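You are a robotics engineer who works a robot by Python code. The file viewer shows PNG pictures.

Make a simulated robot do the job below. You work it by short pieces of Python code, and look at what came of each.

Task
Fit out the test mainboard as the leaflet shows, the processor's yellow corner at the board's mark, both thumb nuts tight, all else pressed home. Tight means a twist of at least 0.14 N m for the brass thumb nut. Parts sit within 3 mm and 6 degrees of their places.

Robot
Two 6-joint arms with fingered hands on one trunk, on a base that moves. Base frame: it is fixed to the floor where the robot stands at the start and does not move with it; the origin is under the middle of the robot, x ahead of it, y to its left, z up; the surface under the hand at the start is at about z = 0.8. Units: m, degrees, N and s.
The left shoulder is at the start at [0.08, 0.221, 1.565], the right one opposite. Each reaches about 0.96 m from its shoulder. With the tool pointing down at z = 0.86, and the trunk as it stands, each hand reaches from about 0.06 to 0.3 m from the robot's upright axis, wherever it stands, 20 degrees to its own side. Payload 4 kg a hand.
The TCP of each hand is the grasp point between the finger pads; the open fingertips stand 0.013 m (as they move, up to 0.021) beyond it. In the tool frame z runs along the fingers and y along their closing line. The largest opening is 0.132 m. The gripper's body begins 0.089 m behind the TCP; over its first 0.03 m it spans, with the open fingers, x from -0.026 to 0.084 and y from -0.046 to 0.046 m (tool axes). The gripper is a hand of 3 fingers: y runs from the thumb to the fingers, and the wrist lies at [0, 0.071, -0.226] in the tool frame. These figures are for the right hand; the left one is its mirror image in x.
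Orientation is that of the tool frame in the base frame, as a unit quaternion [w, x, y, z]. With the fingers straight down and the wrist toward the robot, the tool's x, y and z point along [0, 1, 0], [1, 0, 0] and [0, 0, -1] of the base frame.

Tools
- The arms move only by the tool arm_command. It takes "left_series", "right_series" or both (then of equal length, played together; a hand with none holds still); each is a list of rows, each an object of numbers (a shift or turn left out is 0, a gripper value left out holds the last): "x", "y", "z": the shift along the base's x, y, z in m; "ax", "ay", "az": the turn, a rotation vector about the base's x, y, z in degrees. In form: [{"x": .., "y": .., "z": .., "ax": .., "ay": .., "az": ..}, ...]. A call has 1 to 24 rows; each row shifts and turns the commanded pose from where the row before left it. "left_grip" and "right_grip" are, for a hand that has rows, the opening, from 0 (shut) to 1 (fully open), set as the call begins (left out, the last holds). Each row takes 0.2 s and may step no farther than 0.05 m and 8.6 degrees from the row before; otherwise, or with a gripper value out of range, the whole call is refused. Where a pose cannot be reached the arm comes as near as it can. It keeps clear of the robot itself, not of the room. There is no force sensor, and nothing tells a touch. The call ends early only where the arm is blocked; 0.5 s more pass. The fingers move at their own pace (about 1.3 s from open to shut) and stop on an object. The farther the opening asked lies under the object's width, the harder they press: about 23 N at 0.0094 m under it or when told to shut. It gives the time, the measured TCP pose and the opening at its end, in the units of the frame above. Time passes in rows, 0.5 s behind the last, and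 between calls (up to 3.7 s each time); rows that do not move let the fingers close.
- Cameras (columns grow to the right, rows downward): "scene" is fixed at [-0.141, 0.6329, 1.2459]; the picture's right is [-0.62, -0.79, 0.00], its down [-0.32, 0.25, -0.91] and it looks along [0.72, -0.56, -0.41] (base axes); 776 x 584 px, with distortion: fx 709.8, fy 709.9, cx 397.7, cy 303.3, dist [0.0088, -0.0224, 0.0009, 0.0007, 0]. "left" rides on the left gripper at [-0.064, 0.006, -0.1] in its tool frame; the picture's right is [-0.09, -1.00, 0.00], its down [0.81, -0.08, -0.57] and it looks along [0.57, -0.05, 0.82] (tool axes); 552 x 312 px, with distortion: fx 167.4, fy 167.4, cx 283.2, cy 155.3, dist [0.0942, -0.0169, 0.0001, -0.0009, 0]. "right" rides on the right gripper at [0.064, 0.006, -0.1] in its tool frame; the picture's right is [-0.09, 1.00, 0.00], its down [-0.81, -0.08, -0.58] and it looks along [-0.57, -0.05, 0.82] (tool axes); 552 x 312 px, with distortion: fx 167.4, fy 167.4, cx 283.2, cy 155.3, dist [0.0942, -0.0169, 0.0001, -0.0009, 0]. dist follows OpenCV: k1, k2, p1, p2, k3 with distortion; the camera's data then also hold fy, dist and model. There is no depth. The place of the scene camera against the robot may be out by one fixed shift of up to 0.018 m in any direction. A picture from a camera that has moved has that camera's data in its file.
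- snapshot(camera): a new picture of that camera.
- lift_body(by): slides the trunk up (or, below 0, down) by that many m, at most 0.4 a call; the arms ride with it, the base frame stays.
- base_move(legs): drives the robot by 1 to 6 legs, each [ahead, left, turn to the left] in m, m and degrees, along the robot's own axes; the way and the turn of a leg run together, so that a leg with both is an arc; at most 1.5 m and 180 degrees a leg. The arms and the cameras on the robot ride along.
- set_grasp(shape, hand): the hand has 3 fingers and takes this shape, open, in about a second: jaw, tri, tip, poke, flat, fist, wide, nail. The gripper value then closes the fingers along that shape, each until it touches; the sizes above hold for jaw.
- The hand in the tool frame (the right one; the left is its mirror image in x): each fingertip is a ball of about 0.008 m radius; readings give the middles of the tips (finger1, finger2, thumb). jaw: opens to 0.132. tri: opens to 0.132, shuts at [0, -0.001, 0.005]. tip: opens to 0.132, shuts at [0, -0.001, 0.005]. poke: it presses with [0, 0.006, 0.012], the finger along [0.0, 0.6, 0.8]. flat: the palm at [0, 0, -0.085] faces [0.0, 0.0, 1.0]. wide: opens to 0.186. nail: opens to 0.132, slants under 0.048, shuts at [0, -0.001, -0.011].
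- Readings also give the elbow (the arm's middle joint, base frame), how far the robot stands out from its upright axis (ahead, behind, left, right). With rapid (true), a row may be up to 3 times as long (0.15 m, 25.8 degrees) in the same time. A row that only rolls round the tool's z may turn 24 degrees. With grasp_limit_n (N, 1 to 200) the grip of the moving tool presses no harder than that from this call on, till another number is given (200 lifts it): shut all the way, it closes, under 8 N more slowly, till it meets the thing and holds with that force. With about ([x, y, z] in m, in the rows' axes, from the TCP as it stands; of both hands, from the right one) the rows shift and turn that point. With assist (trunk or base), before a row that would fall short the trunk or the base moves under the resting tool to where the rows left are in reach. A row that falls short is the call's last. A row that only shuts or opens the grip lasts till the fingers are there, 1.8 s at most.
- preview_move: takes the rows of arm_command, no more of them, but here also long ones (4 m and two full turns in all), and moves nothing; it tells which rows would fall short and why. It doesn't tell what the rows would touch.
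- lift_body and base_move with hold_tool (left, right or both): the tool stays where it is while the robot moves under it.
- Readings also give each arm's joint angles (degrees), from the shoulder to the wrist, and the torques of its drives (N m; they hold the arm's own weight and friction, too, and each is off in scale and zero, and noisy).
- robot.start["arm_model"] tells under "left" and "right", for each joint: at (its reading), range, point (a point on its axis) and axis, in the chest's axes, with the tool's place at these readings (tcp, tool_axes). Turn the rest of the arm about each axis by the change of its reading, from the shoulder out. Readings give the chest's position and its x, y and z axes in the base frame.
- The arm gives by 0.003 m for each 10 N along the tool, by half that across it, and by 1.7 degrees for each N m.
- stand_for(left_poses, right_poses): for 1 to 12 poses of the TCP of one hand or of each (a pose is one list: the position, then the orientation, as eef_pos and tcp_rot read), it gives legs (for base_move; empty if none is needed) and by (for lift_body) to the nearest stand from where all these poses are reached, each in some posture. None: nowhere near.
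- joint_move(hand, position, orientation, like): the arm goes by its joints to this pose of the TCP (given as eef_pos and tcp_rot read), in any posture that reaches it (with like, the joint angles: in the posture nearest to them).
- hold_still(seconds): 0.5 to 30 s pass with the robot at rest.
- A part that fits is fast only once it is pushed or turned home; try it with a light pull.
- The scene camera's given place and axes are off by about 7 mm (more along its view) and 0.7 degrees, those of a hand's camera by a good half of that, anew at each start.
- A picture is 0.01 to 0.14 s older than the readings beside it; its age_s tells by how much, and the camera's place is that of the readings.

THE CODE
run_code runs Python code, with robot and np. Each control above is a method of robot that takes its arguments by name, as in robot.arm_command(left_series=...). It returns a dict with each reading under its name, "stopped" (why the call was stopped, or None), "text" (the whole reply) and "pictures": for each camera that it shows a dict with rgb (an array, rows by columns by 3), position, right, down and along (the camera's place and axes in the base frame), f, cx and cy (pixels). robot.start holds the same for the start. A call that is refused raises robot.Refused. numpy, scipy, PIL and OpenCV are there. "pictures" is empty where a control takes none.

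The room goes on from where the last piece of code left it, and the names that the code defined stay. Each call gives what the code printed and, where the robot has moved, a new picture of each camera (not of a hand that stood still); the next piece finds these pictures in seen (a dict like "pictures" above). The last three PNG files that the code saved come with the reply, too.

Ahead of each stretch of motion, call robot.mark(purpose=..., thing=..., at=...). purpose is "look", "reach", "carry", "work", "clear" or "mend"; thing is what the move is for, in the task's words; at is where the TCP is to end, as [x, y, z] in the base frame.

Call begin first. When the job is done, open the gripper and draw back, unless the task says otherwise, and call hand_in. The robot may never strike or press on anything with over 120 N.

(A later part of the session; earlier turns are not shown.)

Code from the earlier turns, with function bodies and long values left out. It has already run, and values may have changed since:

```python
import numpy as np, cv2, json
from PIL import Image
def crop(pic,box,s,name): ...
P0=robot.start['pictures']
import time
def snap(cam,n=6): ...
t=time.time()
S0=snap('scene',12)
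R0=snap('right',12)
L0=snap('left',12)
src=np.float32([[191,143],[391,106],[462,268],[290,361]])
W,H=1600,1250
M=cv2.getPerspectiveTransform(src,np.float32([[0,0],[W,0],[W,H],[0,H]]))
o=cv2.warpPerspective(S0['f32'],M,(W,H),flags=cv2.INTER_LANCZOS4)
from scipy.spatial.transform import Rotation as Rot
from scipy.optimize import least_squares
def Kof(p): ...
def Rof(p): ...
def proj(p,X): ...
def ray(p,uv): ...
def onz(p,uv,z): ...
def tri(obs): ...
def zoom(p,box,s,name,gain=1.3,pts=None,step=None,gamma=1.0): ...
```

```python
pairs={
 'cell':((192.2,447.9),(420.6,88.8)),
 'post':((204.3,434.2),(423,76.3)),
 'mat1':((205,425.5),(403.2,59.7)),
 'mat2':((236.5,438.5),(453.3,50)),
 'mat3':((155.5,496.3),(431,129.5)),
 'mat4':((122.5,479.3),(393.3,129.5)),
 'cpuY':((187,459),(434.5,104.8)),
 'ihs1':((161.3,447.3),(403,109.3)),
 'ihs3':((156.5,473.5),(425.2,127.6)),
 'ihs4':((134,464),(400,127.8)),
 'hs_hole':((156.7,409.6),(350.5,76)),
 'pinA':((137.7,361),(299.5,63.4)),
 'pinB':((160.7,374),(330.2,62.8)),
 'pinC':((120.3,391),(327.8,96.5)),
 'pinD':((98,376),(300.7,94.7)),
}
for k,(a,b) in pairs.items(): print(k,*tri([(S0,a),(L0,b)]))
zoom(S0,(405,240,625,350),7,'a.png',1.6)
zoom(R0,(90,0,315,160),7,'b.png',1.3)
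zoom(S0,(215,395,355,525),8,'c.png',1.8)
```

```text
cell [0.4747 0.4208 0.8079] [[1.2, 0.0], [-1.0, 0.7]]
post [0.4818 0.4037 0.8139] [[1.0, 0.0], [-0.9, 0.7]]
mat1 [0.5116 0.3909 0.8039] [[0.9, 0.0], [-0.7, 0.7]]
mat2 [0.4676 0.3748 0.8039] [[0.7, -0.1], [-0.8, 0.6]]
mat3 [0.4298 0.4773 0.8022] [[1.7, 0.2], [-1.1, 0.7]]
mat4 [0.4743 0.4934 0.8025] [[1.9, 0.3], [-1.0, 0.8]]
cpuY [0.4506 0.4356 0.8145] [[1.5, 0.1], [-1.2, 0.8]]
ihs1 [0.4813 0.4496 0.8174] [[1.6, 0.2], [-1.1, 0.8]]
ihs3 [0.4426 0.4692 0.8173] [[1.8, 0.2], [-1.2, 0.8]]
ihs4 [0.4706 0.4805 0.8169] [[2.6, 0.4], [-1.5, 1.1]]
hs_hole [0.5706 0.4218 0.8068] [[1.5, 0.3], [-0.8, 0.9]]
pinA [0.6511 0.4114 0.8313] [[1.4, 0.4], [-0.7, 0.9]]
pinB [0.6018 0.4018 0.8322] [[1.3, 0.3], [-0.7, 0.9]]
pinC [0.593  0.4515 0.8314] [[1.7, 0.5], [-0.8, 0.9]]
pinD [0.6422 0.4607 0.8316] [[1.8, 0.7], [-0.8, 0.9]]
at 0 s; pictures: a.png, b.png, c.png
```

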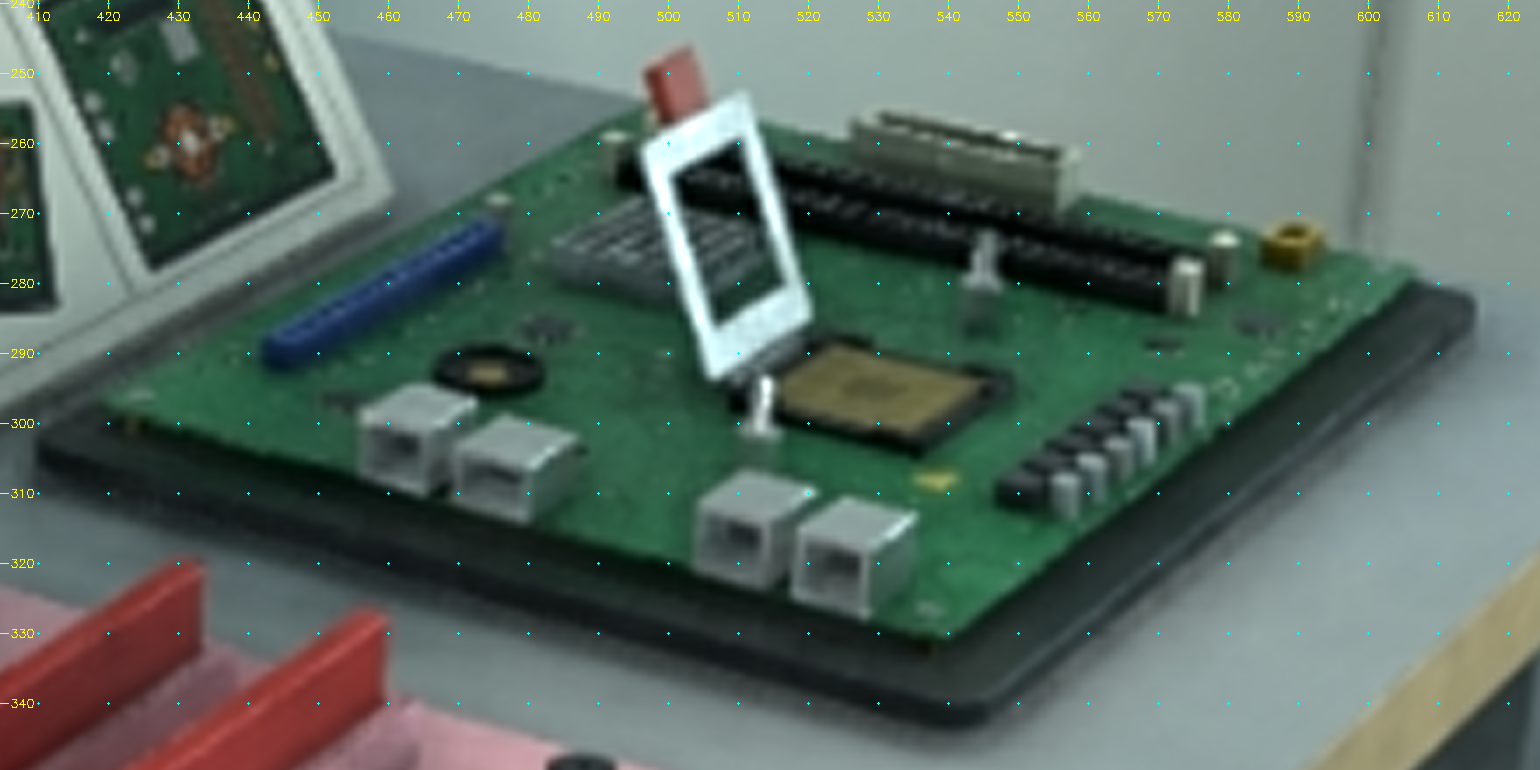

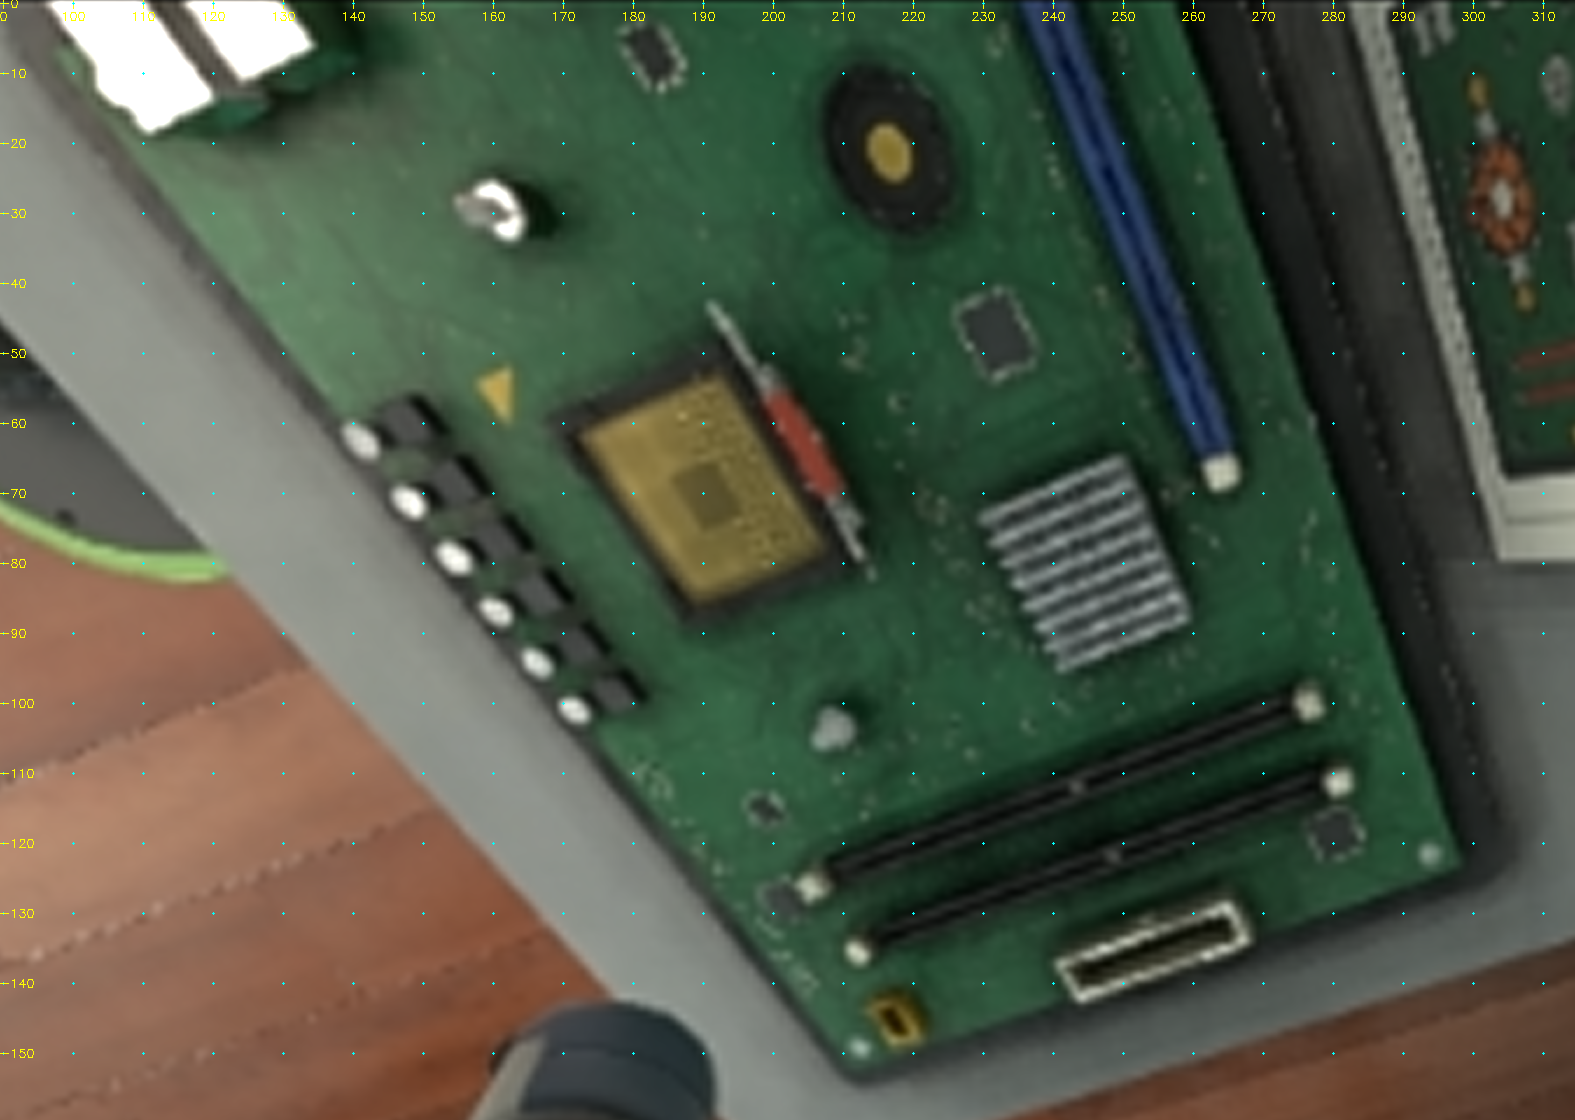

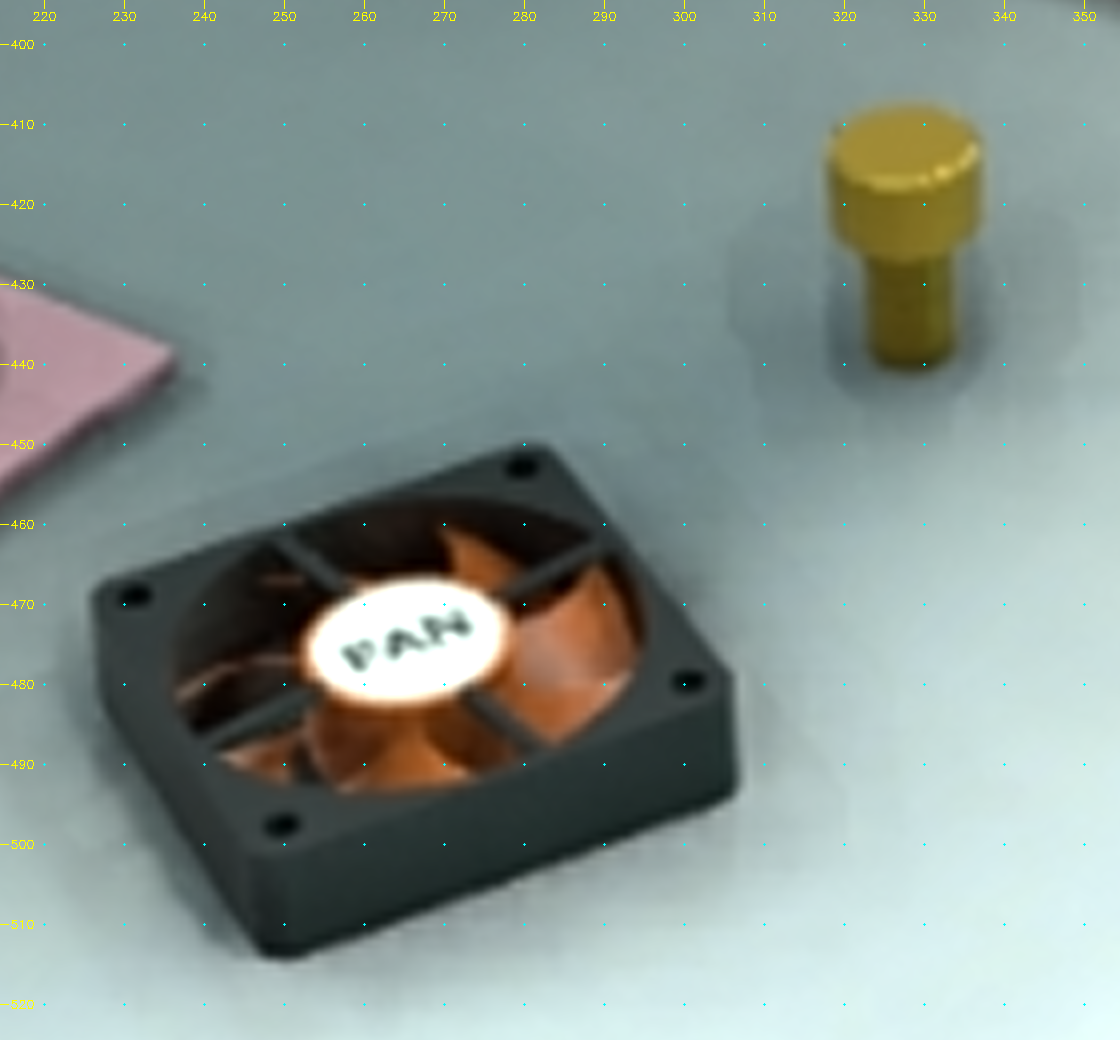

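```python
pairsR={
 'sock_c':((528,295),(191,70.4)),
 'hold_c':((474.6,292.6),(216.6,21.4)),
 'mark':((538.2,308.2),(161,55.5)),
 'latch_a0':((574,277.5),(205.7,126.3)),
 'latch_b0':((579.3,273.8),(212,135.5)),
 'latch_b1':((492.5,259.2),(280.8,111.2)),
 'pci_l':((475.6,268.3),(264,67)),
 'yel':((589.3,272.7),(217.5,145.4)),
 'cornerFR':((607.5,278),(212.5,152.3)),
 'stud1':((513.8,293.8),(156.3,29.3)),
 'stud2':((545.5,273),(207,104.5)),
 'tab':((500,247.5),(205,63)),
}
for k,(a,b) in pairsR.items(): print(k,*tri([(S0,a),(R0,b)]))
def topview(p,xr,yr,z,res,name,gain=1.4,pts=None,grid=0.05,gamma=1.0):
    xs=np.arange(xr[1],xr[0],-res); ys=np.arange(yr[1],yr[0],-res)
    Y,X=np.meshgrid(ys,xs)
    P=np.stack([X.ravel(),Y.ravel(),np.full(X.size,z)],1)
    uv=proj(p,P).astype(np.float32)
    c=(P-p['position'])@Rof(p); bad=(c[:,2]<=0)|(np.hypot(c[:,0],c[:,1])>2.1*c[:,2]); uv[bad]=-10
    im=p['f32'] if 'f32' in p else p['rgb'].astype(np.float32)
    o=cv2.remap(im,uv[:,0].reshape(X.shape),uv[:,1].reshape(X.shape),cv2.INTER_CUBIC)
    o=np.clip(255*(np.clip(o,0,255)/255)**gamma*gain,0,255).astype(np.uint8).copy()
    if grid:
      for x in np.arange(np.ceil(xr[0]/grid)*grid,xr[1],grid):
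        r=int(round((xr[1]-x)/res)); cv2.putText(o,'%.3f'%x,(2,r+4),0,0.4,(255,255,0),1)
        for y in np.arange(np.ceil(yr[0]/grid)*grid,yr[1],grid):
            cc=int(round((yr[1]-y)/res)); cv2.circle(o,(cc,r),1,(0,255,255),-1)
      for y in np.arange(np.ceil(yr[0]/grid)*grid,yr[1],grid):
        cc=int(round((yr[1]-y)/res)); cv2.putText(o,'%.3f'%y,(cc-18,12),0,0.4,(255,255,0),1)
    if pts is not None:
        for q in np.atleast_2d(pts):
            cv2.drawMarker(o,(int(round((yr[1]-q[1])/res)),int(round((xr[1]-q[0])/res))),(255,0,255),cv2.MARKER_CROSS,11,1)
    if name: Image.fromarray(o).save(name)
    return o
topview(S0,(0.25,0.85),(-0.4,0.6),0.803,0.0006,'a.png')
topview(R0,(0.33,0.68),(-0.36,-0.05),0.815,0.0003,'b.png',1.2)
```

```text
sock_c [ 0.5148 -0.1349  0.821 ] [[1.3, -0.5], [0.6, -1.2]]
hold_c [ 0.5747 -0.0801  0.8187] [[0.9, -0.1], [0.4, -1.1]]
mark [ 0.4768 -0.114   0.8181] [[0.7, -0.3], [0.3, -0.7]]
latch_a0 [ 0.5052 -0.2281  0.8296] [[0.8, -0.4], [0.3, -0.6]]
latch_b0 [ 0.5104 -0.2481  0.8296] [[0.9, -0.6], [0.4, -0.8]]
latch_b1 [ 0.6552 -0.2075  0.8226] [[4.4, -1.2], [2.2, -3.7]]
pci_l [ 0.6327 -0.1378  0.8274] [[1.1, -0.2], [0.6, -1.1]]
yel [ 0.511  -0.2745  0.8248] [[0.8, -0.5], [0.3, -0.6]]
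cornerFR [ 0.4904 -0.2957  0.8169] [[0.8, -0.5], [0.3, -0.6]]
stud1 [ 0.5002 -0.085   0.8406] [[0.6, -0.2], [0.3, -0.7]]
stud2 [ 0.5276 -0.1849  0.8404] [[0.5, -0.2], [0.2, -0.4]]
tab [ 0.5665 -0.1211  0.8855] [[0.8, -0.2], [0.4, -0.9]]
at 0 s; pictures: a.png, b.png
```

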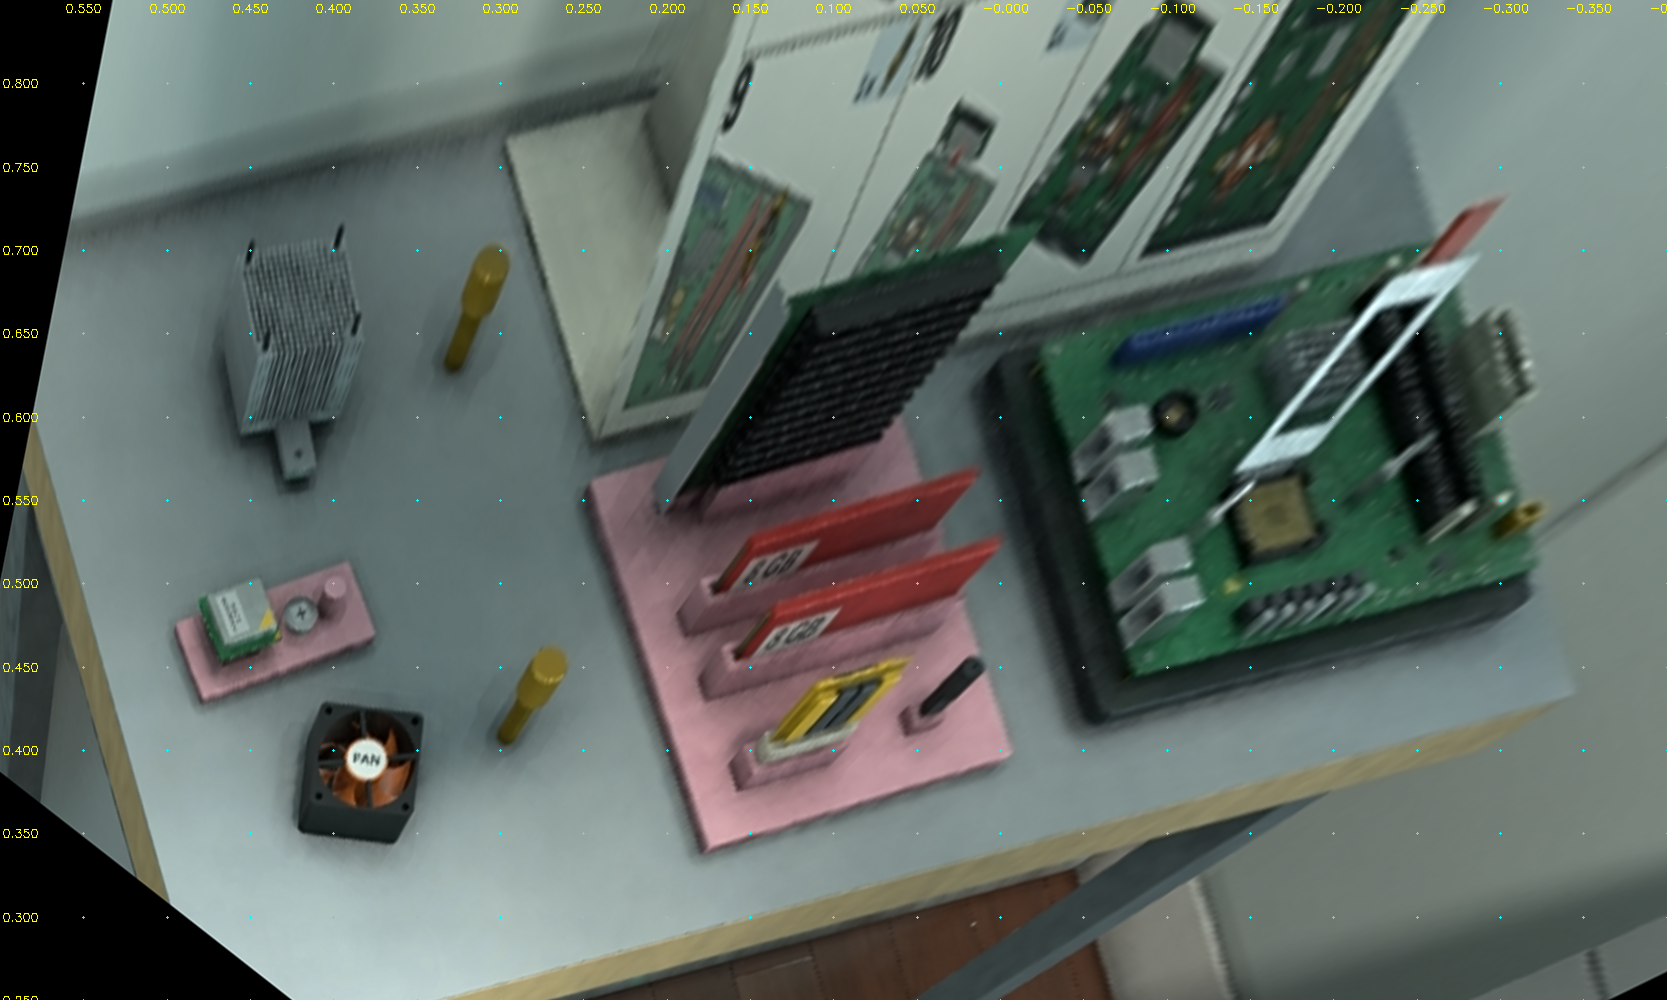

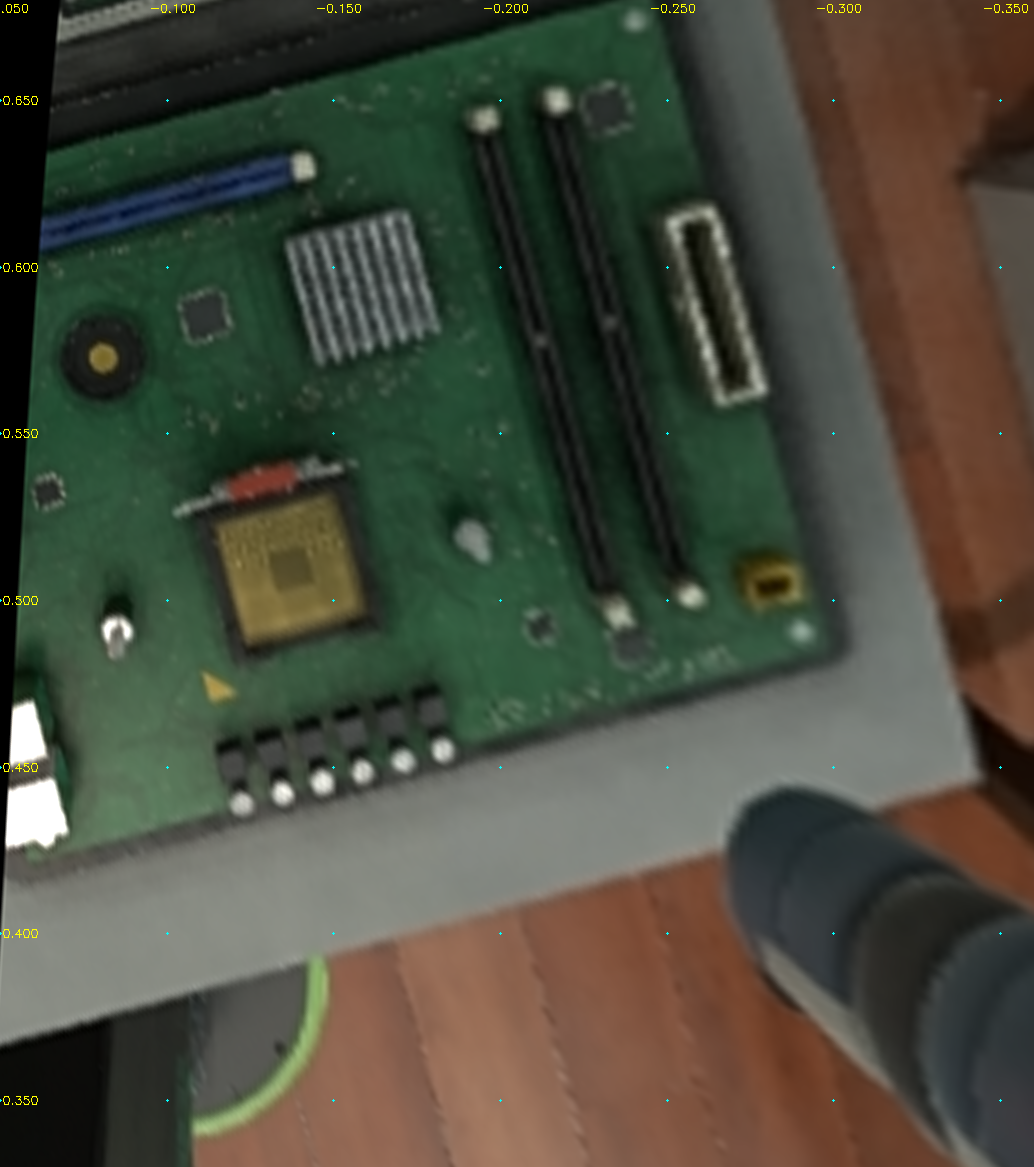

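```python
AM=robot.start['arm_model']
def rodr(a,t):
    a=np.array(a,float); n=np.linalg.norm(a)
    if n<1e-9: return np.eye(3)
    a=a/n; K=np.array([[0,-a[2],a[1]],[a[2],0,-a[0]],[-a[1],a[0],0]])
    return np.eye(3)+np.sin(t)*K+(1-np.cos(t))*K@K
def orth(R):
    u,s,vt=np.linalg.svd(np.array(R,float)); return u@vt
JI=[0,1,3,4,5,6]
def fk(h,q,full=False):
    m=AM[h]; R=np.eye(3); t=np.zeros(3); pts=[];axs=[]
    for i in range(7):
        p=np.array(m['point'][i]); pts.append(R@p+t); axs.append(R@np.array(m['axis'][i]))
        Ri=rodr(m['axis'][i],np.radians(q[i]-m['at'][i]))
        t=t+R@(p-Ri@p); R=R@Ri
    P=R@np.array(m['tcp'])+t; T=R@orth(np.array(m['tool_axes']).T)
    return (P,T,np.array(pts),np.array(axs)) if full else (P,T)
CH0=np.array(robot.start['chest position']); CR0=orth(np.array(robot.start['chest axes']).T)
def ik(h,P,T,q0,dz=0,it=60,ch=None,clip=True):
    c=CH0+[0,0,dz] if ch is None else ch
    Pc=CR0.T@(np.array(P)-c); Tc=CR0.T@T
    q=np.array(q0,float); rg=np.array(AM[h]['range'])
    for k in range(it):
        p,t,pts,axs=fk(h,q,True)
        e=np.r_[Pc-p,0.3*Rot.from_matrix(Tc@t.T).as_rotvec()]
        if np.linalg.norm(e)<1e-5: break
        J=np.array([np.r_[np.cross(axs[i],p-pts[i]),0.3*axs[i]] for i in JI]).T
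        d=np.linalg.solve(J.T@J+1e-5*np.eye(6),J.T@e); d=np.degrees(d); d*=min(1,20/np.abs(d).max())
        q[JI]+=d
        if clip: q=np.clip(q,rg[:,0],rg[:,1])
    return q,np.linalg.norm(e)
def Rdown(yaw):
    a=np.radians(yaw); y=np.array([np.cos(a),np.sin(a),0]); z=np.array([0,0,-1.]); return np.array([np.cross(y,z),y,z]).T
def q2R(q): return Rot.from_quat([q[1],q[2],q[3],q[0]]).as_matrix()
def R2q(R):
    q=Rot.from_matrix(R).as_quat(); return [q[3],q[0],q[1],q[2]]
for h in ('left','right'):
    p,t=fk(h,robot.start[h+'_joint angles']); print(CH0+CR0@p,robot.start[h+'_eef_pos'])
def allik(h,P,T,dz):
    sols=[]
    for q5,q6,q7 in [(0,-80,0),(0,-40,150),(0,-40,-150),(60,-70,60),(-60,-70,-60),(60,-70,-60),(-60,-70,60),(120,60,0),(-120,60,0),(0,40,0),(120,60,120),(-120,60,-120),(120,60,-120),(-120,60,120)]:
        q,e=ik(h,P,T,[0,40,0,50,q5,q6,q7],dz,it=40)
        if e<1e-3 and not any(np.abs(q-s).max()<2 for s in sols): sols.append(q)
    return sols
for dz in (-0.15,-0.3):
  for h,nm,P in (('left','cpu',(0.459,0.46,0.825)),('left','sock',(0.515,-0.135,0.83))):
    print(dz,h,nm)
    for yaw in range(-165,195,30):
        print('  ',yaw,[np.round(s[JI]).astype(int).tolist() for s in allik(h,P,Rdown(yaw),dz)])
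```

```text
[0.5715 0.4009 1.038 ] [0.5747, 0.4019, 1.0347]
[ 0.6576 -0.165   1.0332] [0.6601, -0.1638, 1.0304]
-0.15 left cpu
   -165 [[35, 0, 98, 15, -61, 157]]
   -135 [[30, 0, 98, -11, -59, -163]]
   -105 [[25, 3, 95, -31, -72, -127], [25, 3, 95, 149, 72, 53]]
   -75 [[23, 8, 89, -40, -90, -100], [23, 8, 89, 140, 90, 79]]
   -45 [[24, 13, 81, -39, -107, -76], [24, 14, 81, 141, 107, 104]]
   -15 []
   15 []
   45 []
   75 []
   105 [[40, 14, 80, 38, -110, 73], [40, 14, 80, -142, 110, -107]]
   135 [[41, 9, 88, 40, -92, 97], [41, 9, 88, -140, 92, -83]]
   165 [[40, 3, 94, 33, -74, 123], [40, 3, 94, -147, 74, -57]]
-0.15 left sock
   -165 [[-46, 23, 68, -36, -73, -114], [-46, 23, 68, 144, 73, 66]]
   -135 [[-47, 30, 57, -40, -89, -87], [-47, 30, 57, 140, 89, 93]]
   -105 [[-46, 38, 43, -34, -102, -60], [-46, 38, 43, 146, 102, 120]]
   -75 [[-43, 49, 23, -21, -106, -32], [-43, 49, 23, 159, 106, 149]]
   -45 []
   -15 []
   15 [[-34, 42, 36, 30, -105, 50], [-34, 42, 36, -150, 105, -130]]
   45 [[-32, 33, 52, 39, -94, 77], [-32, 33, 52, -141, 94, -103]]
   75 [[-32, 25, 65, 39, -79, 104], [-32, 25, 65, -141, 79, -76]]
   105 [[-35, 20, 73, 28, -63, 134], [-35, 20, 73, -152, 63, -46]]
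   135 [[-39, 17, 77, 5, -54, 172]]
   165 [[-43, 18, 75, -20, -59, -147], [-43, 18, 75, 160, 59, 33]]
-0.3 left cpu
   -165 [[35, 5, 118, 13, -85, 163]]
   -135 [[30, 5, 118, -10, -84, -167]]
   -105 [[25, 8, 114, -29, -93, -140], [25, 8, 114, 151, 93, 40]]
   -75 [[23, 13, 108, -42, -108, -116], [23, 13, 108, 138, 108, 64]]
   -45 []
   -15 []
   15 []
   45 []
   75 []
   105 []
   135 [[41, 13, 107, 43, -111, 113], [41, 13, 107, -137, 111, -67]]
   165 [[40, 9, 114, 32, -95, 136], [40, 9, 114, -148, 95, -44]]
-0.3 left sock
   -165 [[-46, 26, 89, -34, -92, -128], [-46, 26, 89, 146, 92, 52]]
   -135 [[-47, 31, 80, -42, -107, -103], [-47, 31, 80, 138, 107, 77]]
   -105 []
   -75 []
   -45 []
   -15 []
   15 []
   45 [[-32, 34, 76, 43, -113, 94], [-32, 34, 76, -137, 113, -86]]
   75 [[-32, 28, 86, 38, -98, 118], [-32, 28, 86, -142, 98, -62]]
   105 [[-35, 23, 93, 25, -85, 144], [-35, 23, 93, -155, 84, -36]]
   135 []
   165 [[-43, 22, 95, -18, -81, -155], [-43, 22, 95, 162, 81, 25]]
at 0 s; pictures: none, as the robot has not moved
```

```python
def wristik(h,P,T,dz):
    # branch with q6<0, limits not enforced
    best=None
    for q5,q6,q7 in [(0,-80,0),(30,-80,100),(-30,-80,-100),(0,-60,170)]:
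        q,e=ik(h,P,T,[0,35,0,60,q5,q6,q7],dz,it=30,clip=False)
        if e<1e-3 and q[5]<0 and q[3]>0:
            q[6]=(q[6]+180)%360-180; q[4]=(q[4]+180)%360-180
            return q
    return None
def okq(h,q,m=1.5):
    if q is None: return False
    rg=np.array(AM[h]['range']); return bool(np.all(q[JI]>rg[JI,0]+m)&np.all(q[JI]<rg[JI,1]-m)) and q[3]>10
def yawmap(h,P,dz):
    s=''
    for yaw in range(0,360,15):
        q=wristik(h,P,Rdown(yaw),dz)
        s+=('+' if q[6]>0 else '-') if okq(h,q) else '.'
    return s
print(' '*26+'0     90    180   270')
for dz in (-0.06,-0.1,-0.14,-0.18):
    for h,nm,P in (('left','cpu',(0.459,0.46,0.825)),('left','sink',(0.622,0.431,0.82)),('left','fan',(0.375,0.385,0.812)),('left','sock',(0.515,-0.135,0.83)),('left','sock hi',(0.515,-0.135,0.93)),('left','hold',(0.575,-0.08,0.825)),('right','stud',(0.5,-0.085,0.865)),('right','jump',(0.417,0.047,0.83)),('right','ram',(0.51,0.1,0.83)),('right','slot',(0.575,-0.225,0.845))):
        print('%5.2f %-6s %-12s'%(dz,h,nm),yawmap(h,P,dz))
```

```text
0     90    180   270
-0.06 left   cpu          ---+++++++++++.---------
-0.06 left   sink         ..........++++----......
-0.06 left   fan          .....+++++++++.---------
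-0.06 left   sock         ....++++++------........
-0.06 left   sock hi      +++++++++.-----------..+
-0.06 left   hold         ......++++.----.........
-0.06 right  stud         .....--------.++++++++..
-0.06 right  jump         +....----------+++++++++
-0.06 right  ram          ........-------+++++++..
-0.06 right  slot         ------------.+++++++++++
-0.10 left   cpu          ......++++++++.---------
-0.10 left   sink         ........++++++------....
-0.10 left   fan          ......++++++++.--------.
-0.10 left   sock         ..+++++++.-------.......
-0.10 left   sock hi      ..+++++++.--------......
-0.10 left   hold         ....++++++.------.......
-0.10 right  stud         ......-------.++++++++..
-0.10 right  jump         .......--------+++++++++
-0.10 right  ram          .....----------+++++++++
-0.10 right  slot         ...---------.+++++++++..
-0.14 left   cpu          .......+++++++.--------.
-0.14 left   sink         ......+++++++.--------..
-0.14 left   fan          .......+++++++.-------..
-0.14 left   sock         +++++++++.---------.....
-0.14 left   sock hi      ...++++++.-------.......
-0.14 left   hold         ..++++++++.-------......
-0.14 right  stud         .......------.+++++++...
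-0.14 right  jump         .......--------.+++++++.
-0.14 right  ram          +....----------+++++++++
-0.14 right  slot         ....--------.+++++++....
-0.18 left   cpu          .......+++++++.-------..
-0.18 left   sink         .....++++++++.---------.
-0.18 left   fan          ........++++++.------...
-0.18 left   sock         .++++++++.---------.....
-0.18 left   sock hi      ...++++++.-------.......
-0.18 left   hold         .+++++++++.---------....
-0.18 right  stud         .......------.++++++....
-0.18 right  jump         ........-------.++++++..
-0.18 right  ram          .......-------.++++++++.
-0.18 right  slot         .....-------.+++++++....
at 0 s; pictures: none, as the robot has not moved
```

```python
# leaflet plane from scene + right
BR=tri([(S0,(460.8,268.5)),(R0,(303.8,79.8))]); print(BR)
BL=onz(S0,(290,361),0.803); print(BL)
def planeview(p,O,U,V,ur,vr,res,name,gain=1.2,gamma=1.0):
    us=np.arange(ur[0],ur[1],res); vs=np.arange(vr[1],vr[0],-res)
    A,B=np.meshgrid(us,vs); P=O+A.ravel()[:,None]*U+B.ravel()[:,None]*V
    uv=proj(p,P).astype(np.float32); c=(P-p['position'])@Rof(p); bad=(c[:,2]<=0)|(np.hypot(c[:,0],c[:,1])>2.1*c[:,2]); uv[bad]=-10
    im=p['f32'] if 'f32' in p else p['rgb'].astype(np.float32)
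    o=cv2.remap(im,uv[:,0].reshape(A.shape),uv[:,1].reshape(A.shape),cv2.INTER_CUBIC)
    o=np.clip(255*(np.clip(o,0,255)/255)**gamma*gain,0,255).astype(np.uint8).copy()
    if name: Image.fromarray(o).save(name)
    return o
LU=np.array([np.sin(np.radians(15)),-np.cos(np.radians(15)),0]); LX=np.array([np.cos(np.radians(15)),np.sin(np.radians(15)),0])
def f(x):
    V=LX*np.cos(x[0])+np.array([0,0,1])*np.sin(x[0]); 
    return np.r_[proj(S0,BL+x[2]*LU+x[1]*V)[0]-(391,106),proj(S0,BL+x[1]*V)[0]-(191,143),proj(S0,BL+x[2]*LU)[0]-(461,268)]
s=least_squares(f,[1,0.3,0.4]); print(np.degrees(s.x[0]),s.x[1:],s.fun)
LV=LX*np.cos(s.x[0])+np.array([0,0,1])*np.sin(s.x[0]); print('top',BL+s.x[1]*LV,BL+s.x[1]*LV+s.x[2]*LU)
planeview(R0,BL,LU,LV,(0.28,0.44),(0,0.33),0.00025,'a.png',1.1)
zoom(R0,(420,0,552,55),10,'b.png',1.2)
zoom(S0,(425,335,505,412),14,'c.png',2.0)
```

```text
(array([ 0.698 , -0.1673,  0.8   ]), [[1.3, -0.1], [0.8, -1.2]])
[0.5851 0.2416 0.803 ]
59.85684834973552 [0.3034 0.4162] [-0.2944 -1.385   0.2243  1.0333  0.3085  0.5277]
top [0.7323 0.281  1.0654] [ 0.84   -0.121   1.0654]
at 0 s; pictures: a.png, b.png, c.png
```

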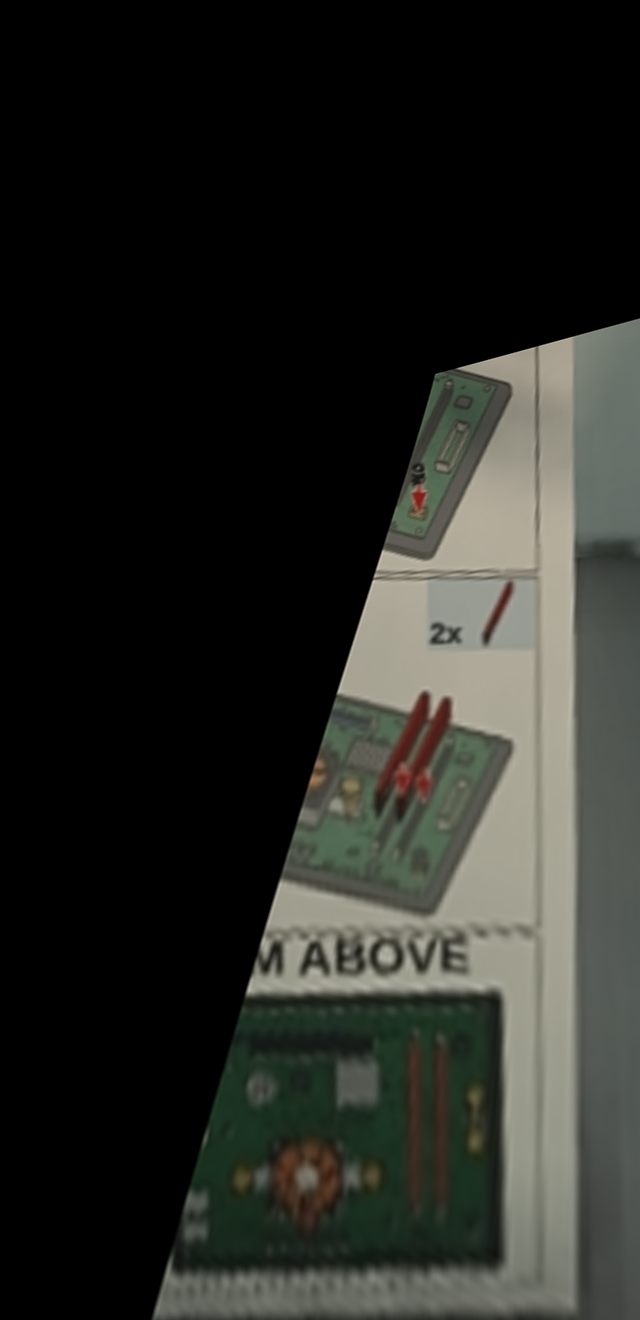

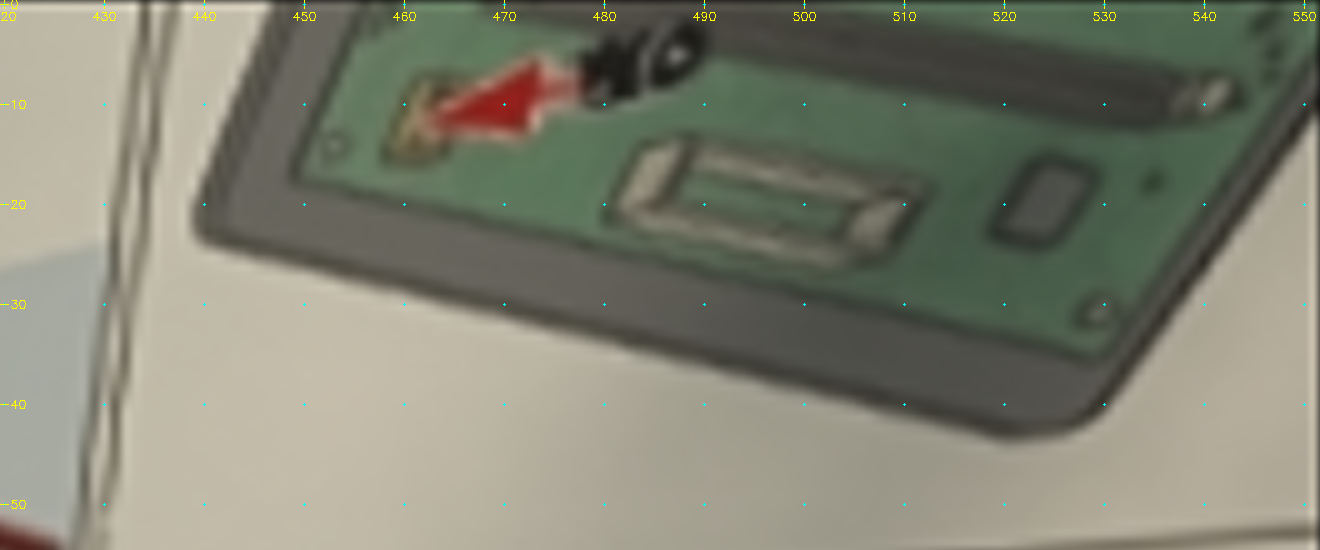

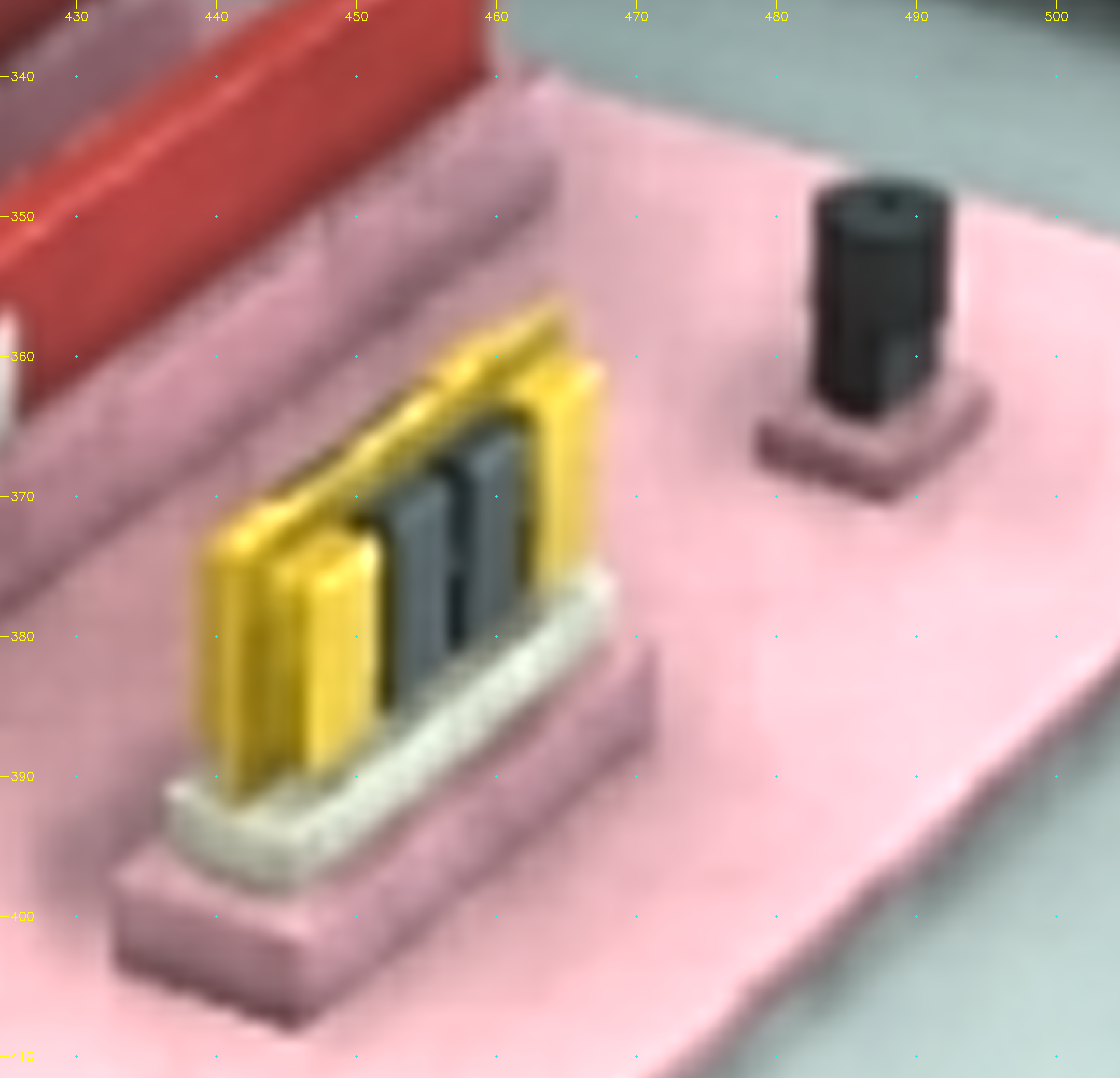

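```python
ST=dict(robot.start); LOG=[]
def upd(r):
    global ST
    for k,v in r.items():
        if k not in('pictures',): ST[k]=v
    LOG.append({k:v for k,v in r.items() if k not in('pictures','text')})
    return r
def pose(h): return np.array(ST[h+'_eef_pos'],float),q2R(ST[h+'_tcp_rot'])
def yawof(R): return np.degrees(np.arctan2(R[1,1],R[0,1]))%360
def tiltof(R): return np.degrees(R[:2,2])
def show(h):
    p,R=pose(h); print(h,'t',ST['time'],'p',p,'yaw %.2f'%yawof(R),'tilt',tiltof(R).round(2),'w',ST[h+'_width'],'q',ST[h+'_joint angles'],'stop',ST.get('stopped'))
def torows(P):
    rows=[]
    for (p0,R0_),(p1,R1_) in zip(P[:-1],P[1:]):
        d=p1-p0; a=np.degrees(Rot.from_matrix(R1_@R0_.T).as_rotvec())
        rows.append(dict(x=float(d[0]),y=float(d[1]),z=float(d[2]),ax=float(a[0]),ay=float(a[1]),az=float(a[2])))
    return rows
def rowmax(rows): return max(np.linalg.norm([r['x'],r['y'],r['z']]) for r in rows),max(np.linalg.norm([r['ax'],r['ay'],r['az']]) for r in rows)
def ease(n,ramp=2):
    w=np.ones(n); 
    for i in range(min(ramp,n//2)): w[i]=w[-1-i]=(i+1)/(ramp+1)
    return np.r_[0,np.cumsum(w)/w.sum()]
def jpath(h,P1,R1,q1,n,qmid=None):
    q0=np.array(ST[h+'_joint angles']); ch=np.array(ST['chest position'])
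    p0,R0_=pose(h)
    def F(q):
        p,t=fk(h,q); return ch+CR0@p,CR0@t
    ss=np.linspace(0,1,201); raw=[]
    a0,A0=F(q0); a1,A1=F(q1)
    e0=Rot.from_matrix(R0_@A0.T).as_rotvec(); e1=Rot.from_matrix(R1@A1.T).as_rotvec()
    for s in ss:
        q=q0+(q1-q0)*s+(0 if qmid is None else np.array(qmid)*np.sin(np.pi*s)); p,t=F(q)
        raw.append((p+(p0-a0)*(1-s)+(np.array(P1)-a1)*s,Rot.from_rotvec(e0*(1-s)+e1*s).as_matrix()@t))
    return resample(raw,n)
def resample(raw,n,ramp=2,vs=0.05,va=8.6):
    c=[0]
    for (a,A),(b,B) in zip(raw[:-1],raw[1:]):
        c.append(c[-1]+max(np.linalg.norm(b-a)/vs,np.degrees(np.linalg.norm(Rot.from_matrix(B@A.T).as_rotvec()))/va)+1e-9)
    c=np.array(c); out=[]
    if n is None: n=int(np.ceil(c[-1]/0.95+ramp))
    for s in ease(n,ramp)*c[-1]:
        i=min(np.searchsorted(c,s,side='right')-1,len(raw)-2); u=(s-c[i])/(c[i+1]-c[i])
        (a,A),(b,B)=raw[i],raw[i+1]
        out.append((a+(b-a)*u,Rot.from_rotvec(Rot.from_matrix(B@A.T).as_rotvec()*u).as_matrix()@A))
    return out
DZ=-0.13
PL=np.array([0.462,0.460,0.925-DZ]); qL=wristik('left',PL,Rdown(199),0); print(qL)
PR=np.array([0.47,-0.36,0.96-DZ]); qR=wristik('right',PR,Rdown(165),0); print(qR)
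pl=jpath('left',PL,Rdown(199),qL,24,qmid=[0,0,0,0,0,8,0]); pr=jpath('right',PR,Rdown(165),qR,24,qmid=[0,0,0,0,0,3,0])
rl,rr=torows(pl),torows(pr); print(rowmax(rl),rowmax(rr))
for a,b in list(zip(pl,pr))[::2]: print(a[0],round(yawof(a[1])),tiltof(a[1]).round(),'|',b[0],round(yawof(b[1])),tiltof(b[1]).round())
print(robot.preview_move(left_series=rl,right_series=rr)['text'])
```

```text
[ 34.4581   1.6887   0.     109.5021  10.3568 -72.4923 164.8988]
[ 20.6547  -2.3013   0.     120.0579   3.7094 -77.9043 174.8844]
(np.float64(0.019347361858456973), np.float64(9.405351370925015)) (np.float64(0.02505389585996839), np.float64(9.428014586739852))
[0.5747 0.4019 1.0347] 357 [26. 10.] | [ 0.6601 -0.1638  1.0304] 360 [-0.  0.]
[0.5808 0.4203 1.0402] 4 [28. 15.] | [ 0.6711 -0.1868  1.0228] 353 [ 3. -5.]
[0.5856 0.4554 1.0534] 20 [30. 25.] | [ 0.6841 -0.2329  1.0143] 338 [  8. -14.]
[0.5805 0.4863 1.0664] 41 [28. 34.] | [ 0.6846 -0.2766  1.0124] 322 [ 10. -22.]
[0.5669 0.5114 1.0765] 68 [23. 40.] | [ 0.6733 -0.3156  1.0146] 304 [  8. -29.]
[0.5472 0.5291 1.0816] 96 [16. 44.] | [ 0.6519 -0.3475  1.019 ] 284 [  4. -33.]
[0.5245 0.5384 1.0812] 119 [ 8. 44.] | [ 0.6232 -0.371   1.0241] 262 [ -2. -34.]
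[0.502  0.5388 1.0761] 137 [ 1. 42.] | [ 0.5905 -0.3853  1.0296] 240 [ -7. -32.]
[0.4824 0.5307 1.0681] 152 [-4. 36.] | [ 0.5573 -0.3907  1.036 ] 220 [-11. -27.]
[0.4681 0.5153 1.0599] 165 [-7. 27.] | [ 0.5264 -0.3882  1.0447] 203 [-12. -21.]
[0.4603 0.4947 1.0541] 178 [-6. 17.] | [ 0.4998 -0.3796  1.0576] 187 [-10. -12.]
[0.4597 0.4715 1.0531] 192 [-3.  6.] | [ 0.4786 -0.3671  1.0771] 172 [-4. -4.]
[0.462 0.46  1.055] 199 [-0.  0.] | [ 0.47 -0.36  1.09] 165 [-0.  0.]
right hand would fall short: row 24 (row 24: joint 6 at its end (1 is at the shoulder); short by 0.004 m and 2.0 degrees; no clear posture reaches the last pose from here; it does with the base 0.1 m ahead and 0.0 to the left; it does with the tool turned by [-4.0, -14.0, 0.0] degrees about the base axes; with assist the robot looks for a place from which the rows are in reach)
left fingertips at the last pose, as now bent (base frame): [[0.386, 0.446, 1.051], [0.394, 0.423, 1.051], [0.531, 0.483, 1.052]]
right fingertips at the last pose, as now bent (base frame): [[0.392, -0.354, 1.086], [0.399, -0.331, 1.086], [0.54, -0.381, 1.087]]
at 0 s; pictures: scene
```

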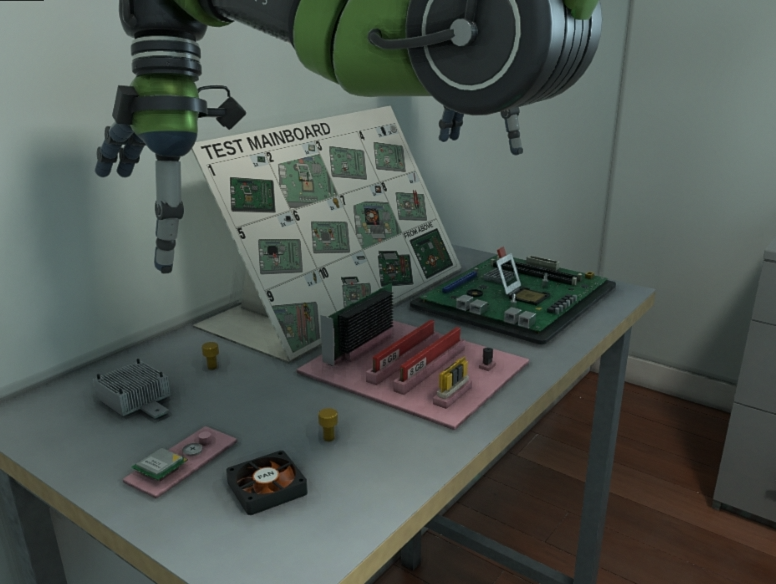

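```python
PL=np.array([0.464,0.462,0.925-DZ]); qL=wristik('left',PL,Rdown(185),0); print(qL)
PR=np.array([0.45,-0.33,0.96-DZ]); qR=wristik('right',PR,Rdown(135),0); print(qR)
pl=jpath('left',PL,Rdown(185),qL,24,qmid=[0,0,0,0,0,4,0]); pr=jpath('right',PR,Rdown(135),qR,24,qmid=[0,0,0,0,0,2,0])
rl,rr=torows(pl),torows(pr); print(rowmax(rl),rowmax(rr))
for a,b in list(zip(pl,pr))[::2]: print(a[0],round(yawof(a[1])),tiltof(a[1]).round(),'|',b[0],round(yawof(b[1])),tiltof(b[1]).round())
r=robot.preview_move(left_series=rl,right_series=rr); print(r['text'])
```

```text
[ 36.8686   3.1238   0.     107.8377  20.4475 -76.3607 149.5174]
[  10.5173   -5.0403    0.      122.92    -21.4846  -83.663  -149.7658]
(np.float64(0.016648398657264613), np.float64(8.723843608967584)) (np.float64(0.028189907746775624), np.float64(6.866035755730631))
[0.5747 0.4019 1.0347] 357 [26. 10.] | [ 0.6601 -0.1638  1.0304] 360 [-0.  0.]
[0.5789 0.4181 1.0391] 5 [28. 14.] | [ 0.6692 -0.1637  1.0226] 5 [3. 4.]
[0.581  0.4491 1.0489] 21 [29. 23.] | [ 0.6819 -0.1649  1.0121] 15 [ 9. 10.]
[0.575  0.4768 1.0582] 40 [27. 30.] | [ 0.6862 -0.168   1.0073] 25 [13. 16.]
[0.5622 0.4997 1.065 ] 63 [23. 36.] | [ 0.6817 -0.1738  1.0068] 38 [14. 21.]
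[0.5444 0.5163 1.0682] 86 [17. 39.] | [ 0.6686 -0.1826  1.0091] 52 [14. 25.]
[0.5242 0.5257 1.0677] 108 [10. 40.] | [ 0.6475 -0.195   1.0135] 68 [13. 27.]
[0.504  0.5274 1.0642] 125 [ 4. 38.] | [ 0.6198 -0.2113  1.0195] 83 [10. 27.]
[0.4862 0.5217 1.0589] 140 [-1. 33.] | [ 0.587  -0.2317  1.0275] 98 [ 7. 25.]
[0.4726 0.5095 1.0538] 153 [-4. 25.] | [ 0.5504 -0.2561  1.0387] 110 [ 4. 20.]
[0.4646 0.4924 1.051 ] 166 [-4. 16.] | [ 0.5113 -0.284   1.0544] 121 [ 2. 14.]
[0.4627 0.4724 1.0523] 179 [-2.  5.] | [ 0.4707 -0.3143  1.0763] 130 [1. 5.]
[0.464 0.462 1.055] 185 [-0.  0.] | [ 0.45 -0.33  1.09] 135 [ 0. -0.]
every row is in reach
left fingertips at the last pose, as now bent (base frame): [[0.387, 0.466, 1.051], [0.389, 0.442, 1.051], [0.537, 0.468, 1.052]]
right fingertips at the last pose, as now bent (base frame): [[0.386, -0.287, 1.087], [0.403, -0.27, 1.087], [0.5, -0.384, 1.087]]
at 0 s; pictures: scene
```

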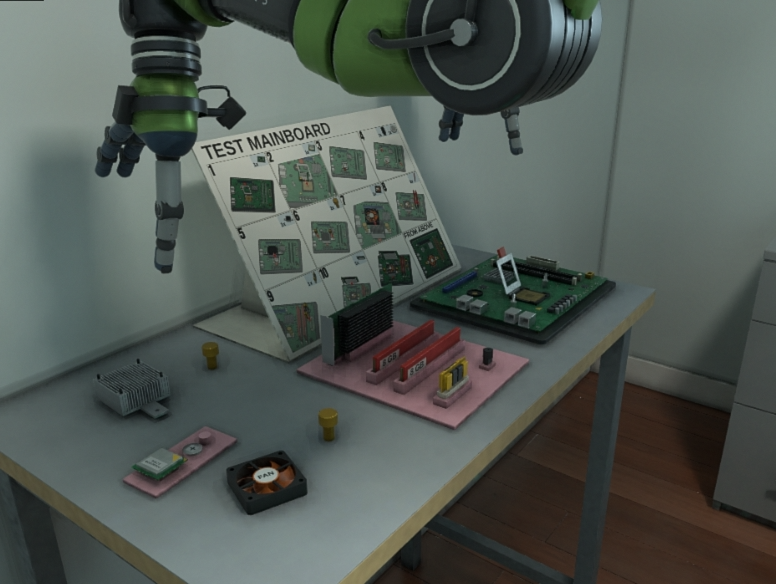

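```python
LN=np.cross(LU,LV); LN*=np.sign(LN[2])
def handpts(h,p,R,w=0.132):
    sx=1 if h=='right' else -1; a=w/2+0.02
    L=[[x,y,z] for x in(-0.028,0.028) for y in(-a,a) for z in(0.013,-0.04)]+[[x*sx,y,z] for x in(-0.03,0.09) for y in(-0.046,0.046) for z in(-0.085,-0.14)]+[[x,0.071+y,-0.226] for x in(-0.06,0.06) for y in (-0.06,0.06)]
    return p+np.array(L)@R.T
def leafclear(h,P,w=0.132):
    m=9;mw=9
    for p,R in P:
        Q=handpts(h,p,R,w)-BL; u=Q@LU; v=Q@LV; n=Q@LN
        du=np.maximum(0,np.maximum(-u,u-0.425)); dv=np.maximum(0,v-0.305)
        m=min(m,np.sqrt(du**2+dv**2+n**2).min()*(1 if not np.any((du==0)&(dv==0)&(n<0)) else -1)); mw=min(mw,(0.195-Q@LX).min())
    return round(m,3),round(mw,3)
PL=np.array([0.464,0.462,0.925-DZ]); qL=wristik('left',PL,Rdown(180),0)
pl=jpath('left',PL,Rdown(180),qL,24,qmid=[0,0,0,0,0,3,0])
for qm in ([0,0,0,0,0,2,0],[0,-6,0,10,0,0,0],[0,-6,0,14,0,-3,0],[0,-8,0,18,0,-6,0]):
    pr=jpath('right',PR,Rdown(135),qR,24,qmid=qm); print(qm,leafclear('right',pr,0.12),min(p[2] for p,R in pr))
rl,rr=torows(pl),torows(pr); print(rowmax(rl),rowmax(rr),leafclear('left',pl))
print(robot.preview_move(left_series=rl,right_series=rr)['text'])
```

```text
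[0, 0, 0, 0, 0, 2, 0] (np.float64(0.042), np.float64(0.085)) 1.0066329140639312
[0, -6, 0, 10, 0, 0, 0] (np.float64(0.048), np.float64(0.085)) 1.0044829999587852
[0, -6, 0, 14, 0, -3, 0] (np.float64(0.051), np.float64(0.085)) 1.017920611134293
[0, -8, 0, 18, 0, -6, 0] (np.float64(0.054), np.float64(0.085)) 1.018879722074137
(np.float64(0.015744993731695602), np.float64(8.481948562615528)) (np.float64(0.020407389701133902), np.float64(6.908951653888039)) (np.float64(0.114), np.float64(0.066))
every row is in reach
left fingertips at the last pose, as now bent (base frame): [[0.388, 0.473, 1.051], [0.388, 0.449, 1.051], [0.537, 0.461, 1.052]]
right fingertips at the last pose, as now bent (base frame): [[0.386, -0.288, 1.087], [0.403, -0.271, 1.087], [0.5, -0.384, 1.087]]
at 0 s; pictures: scene
```

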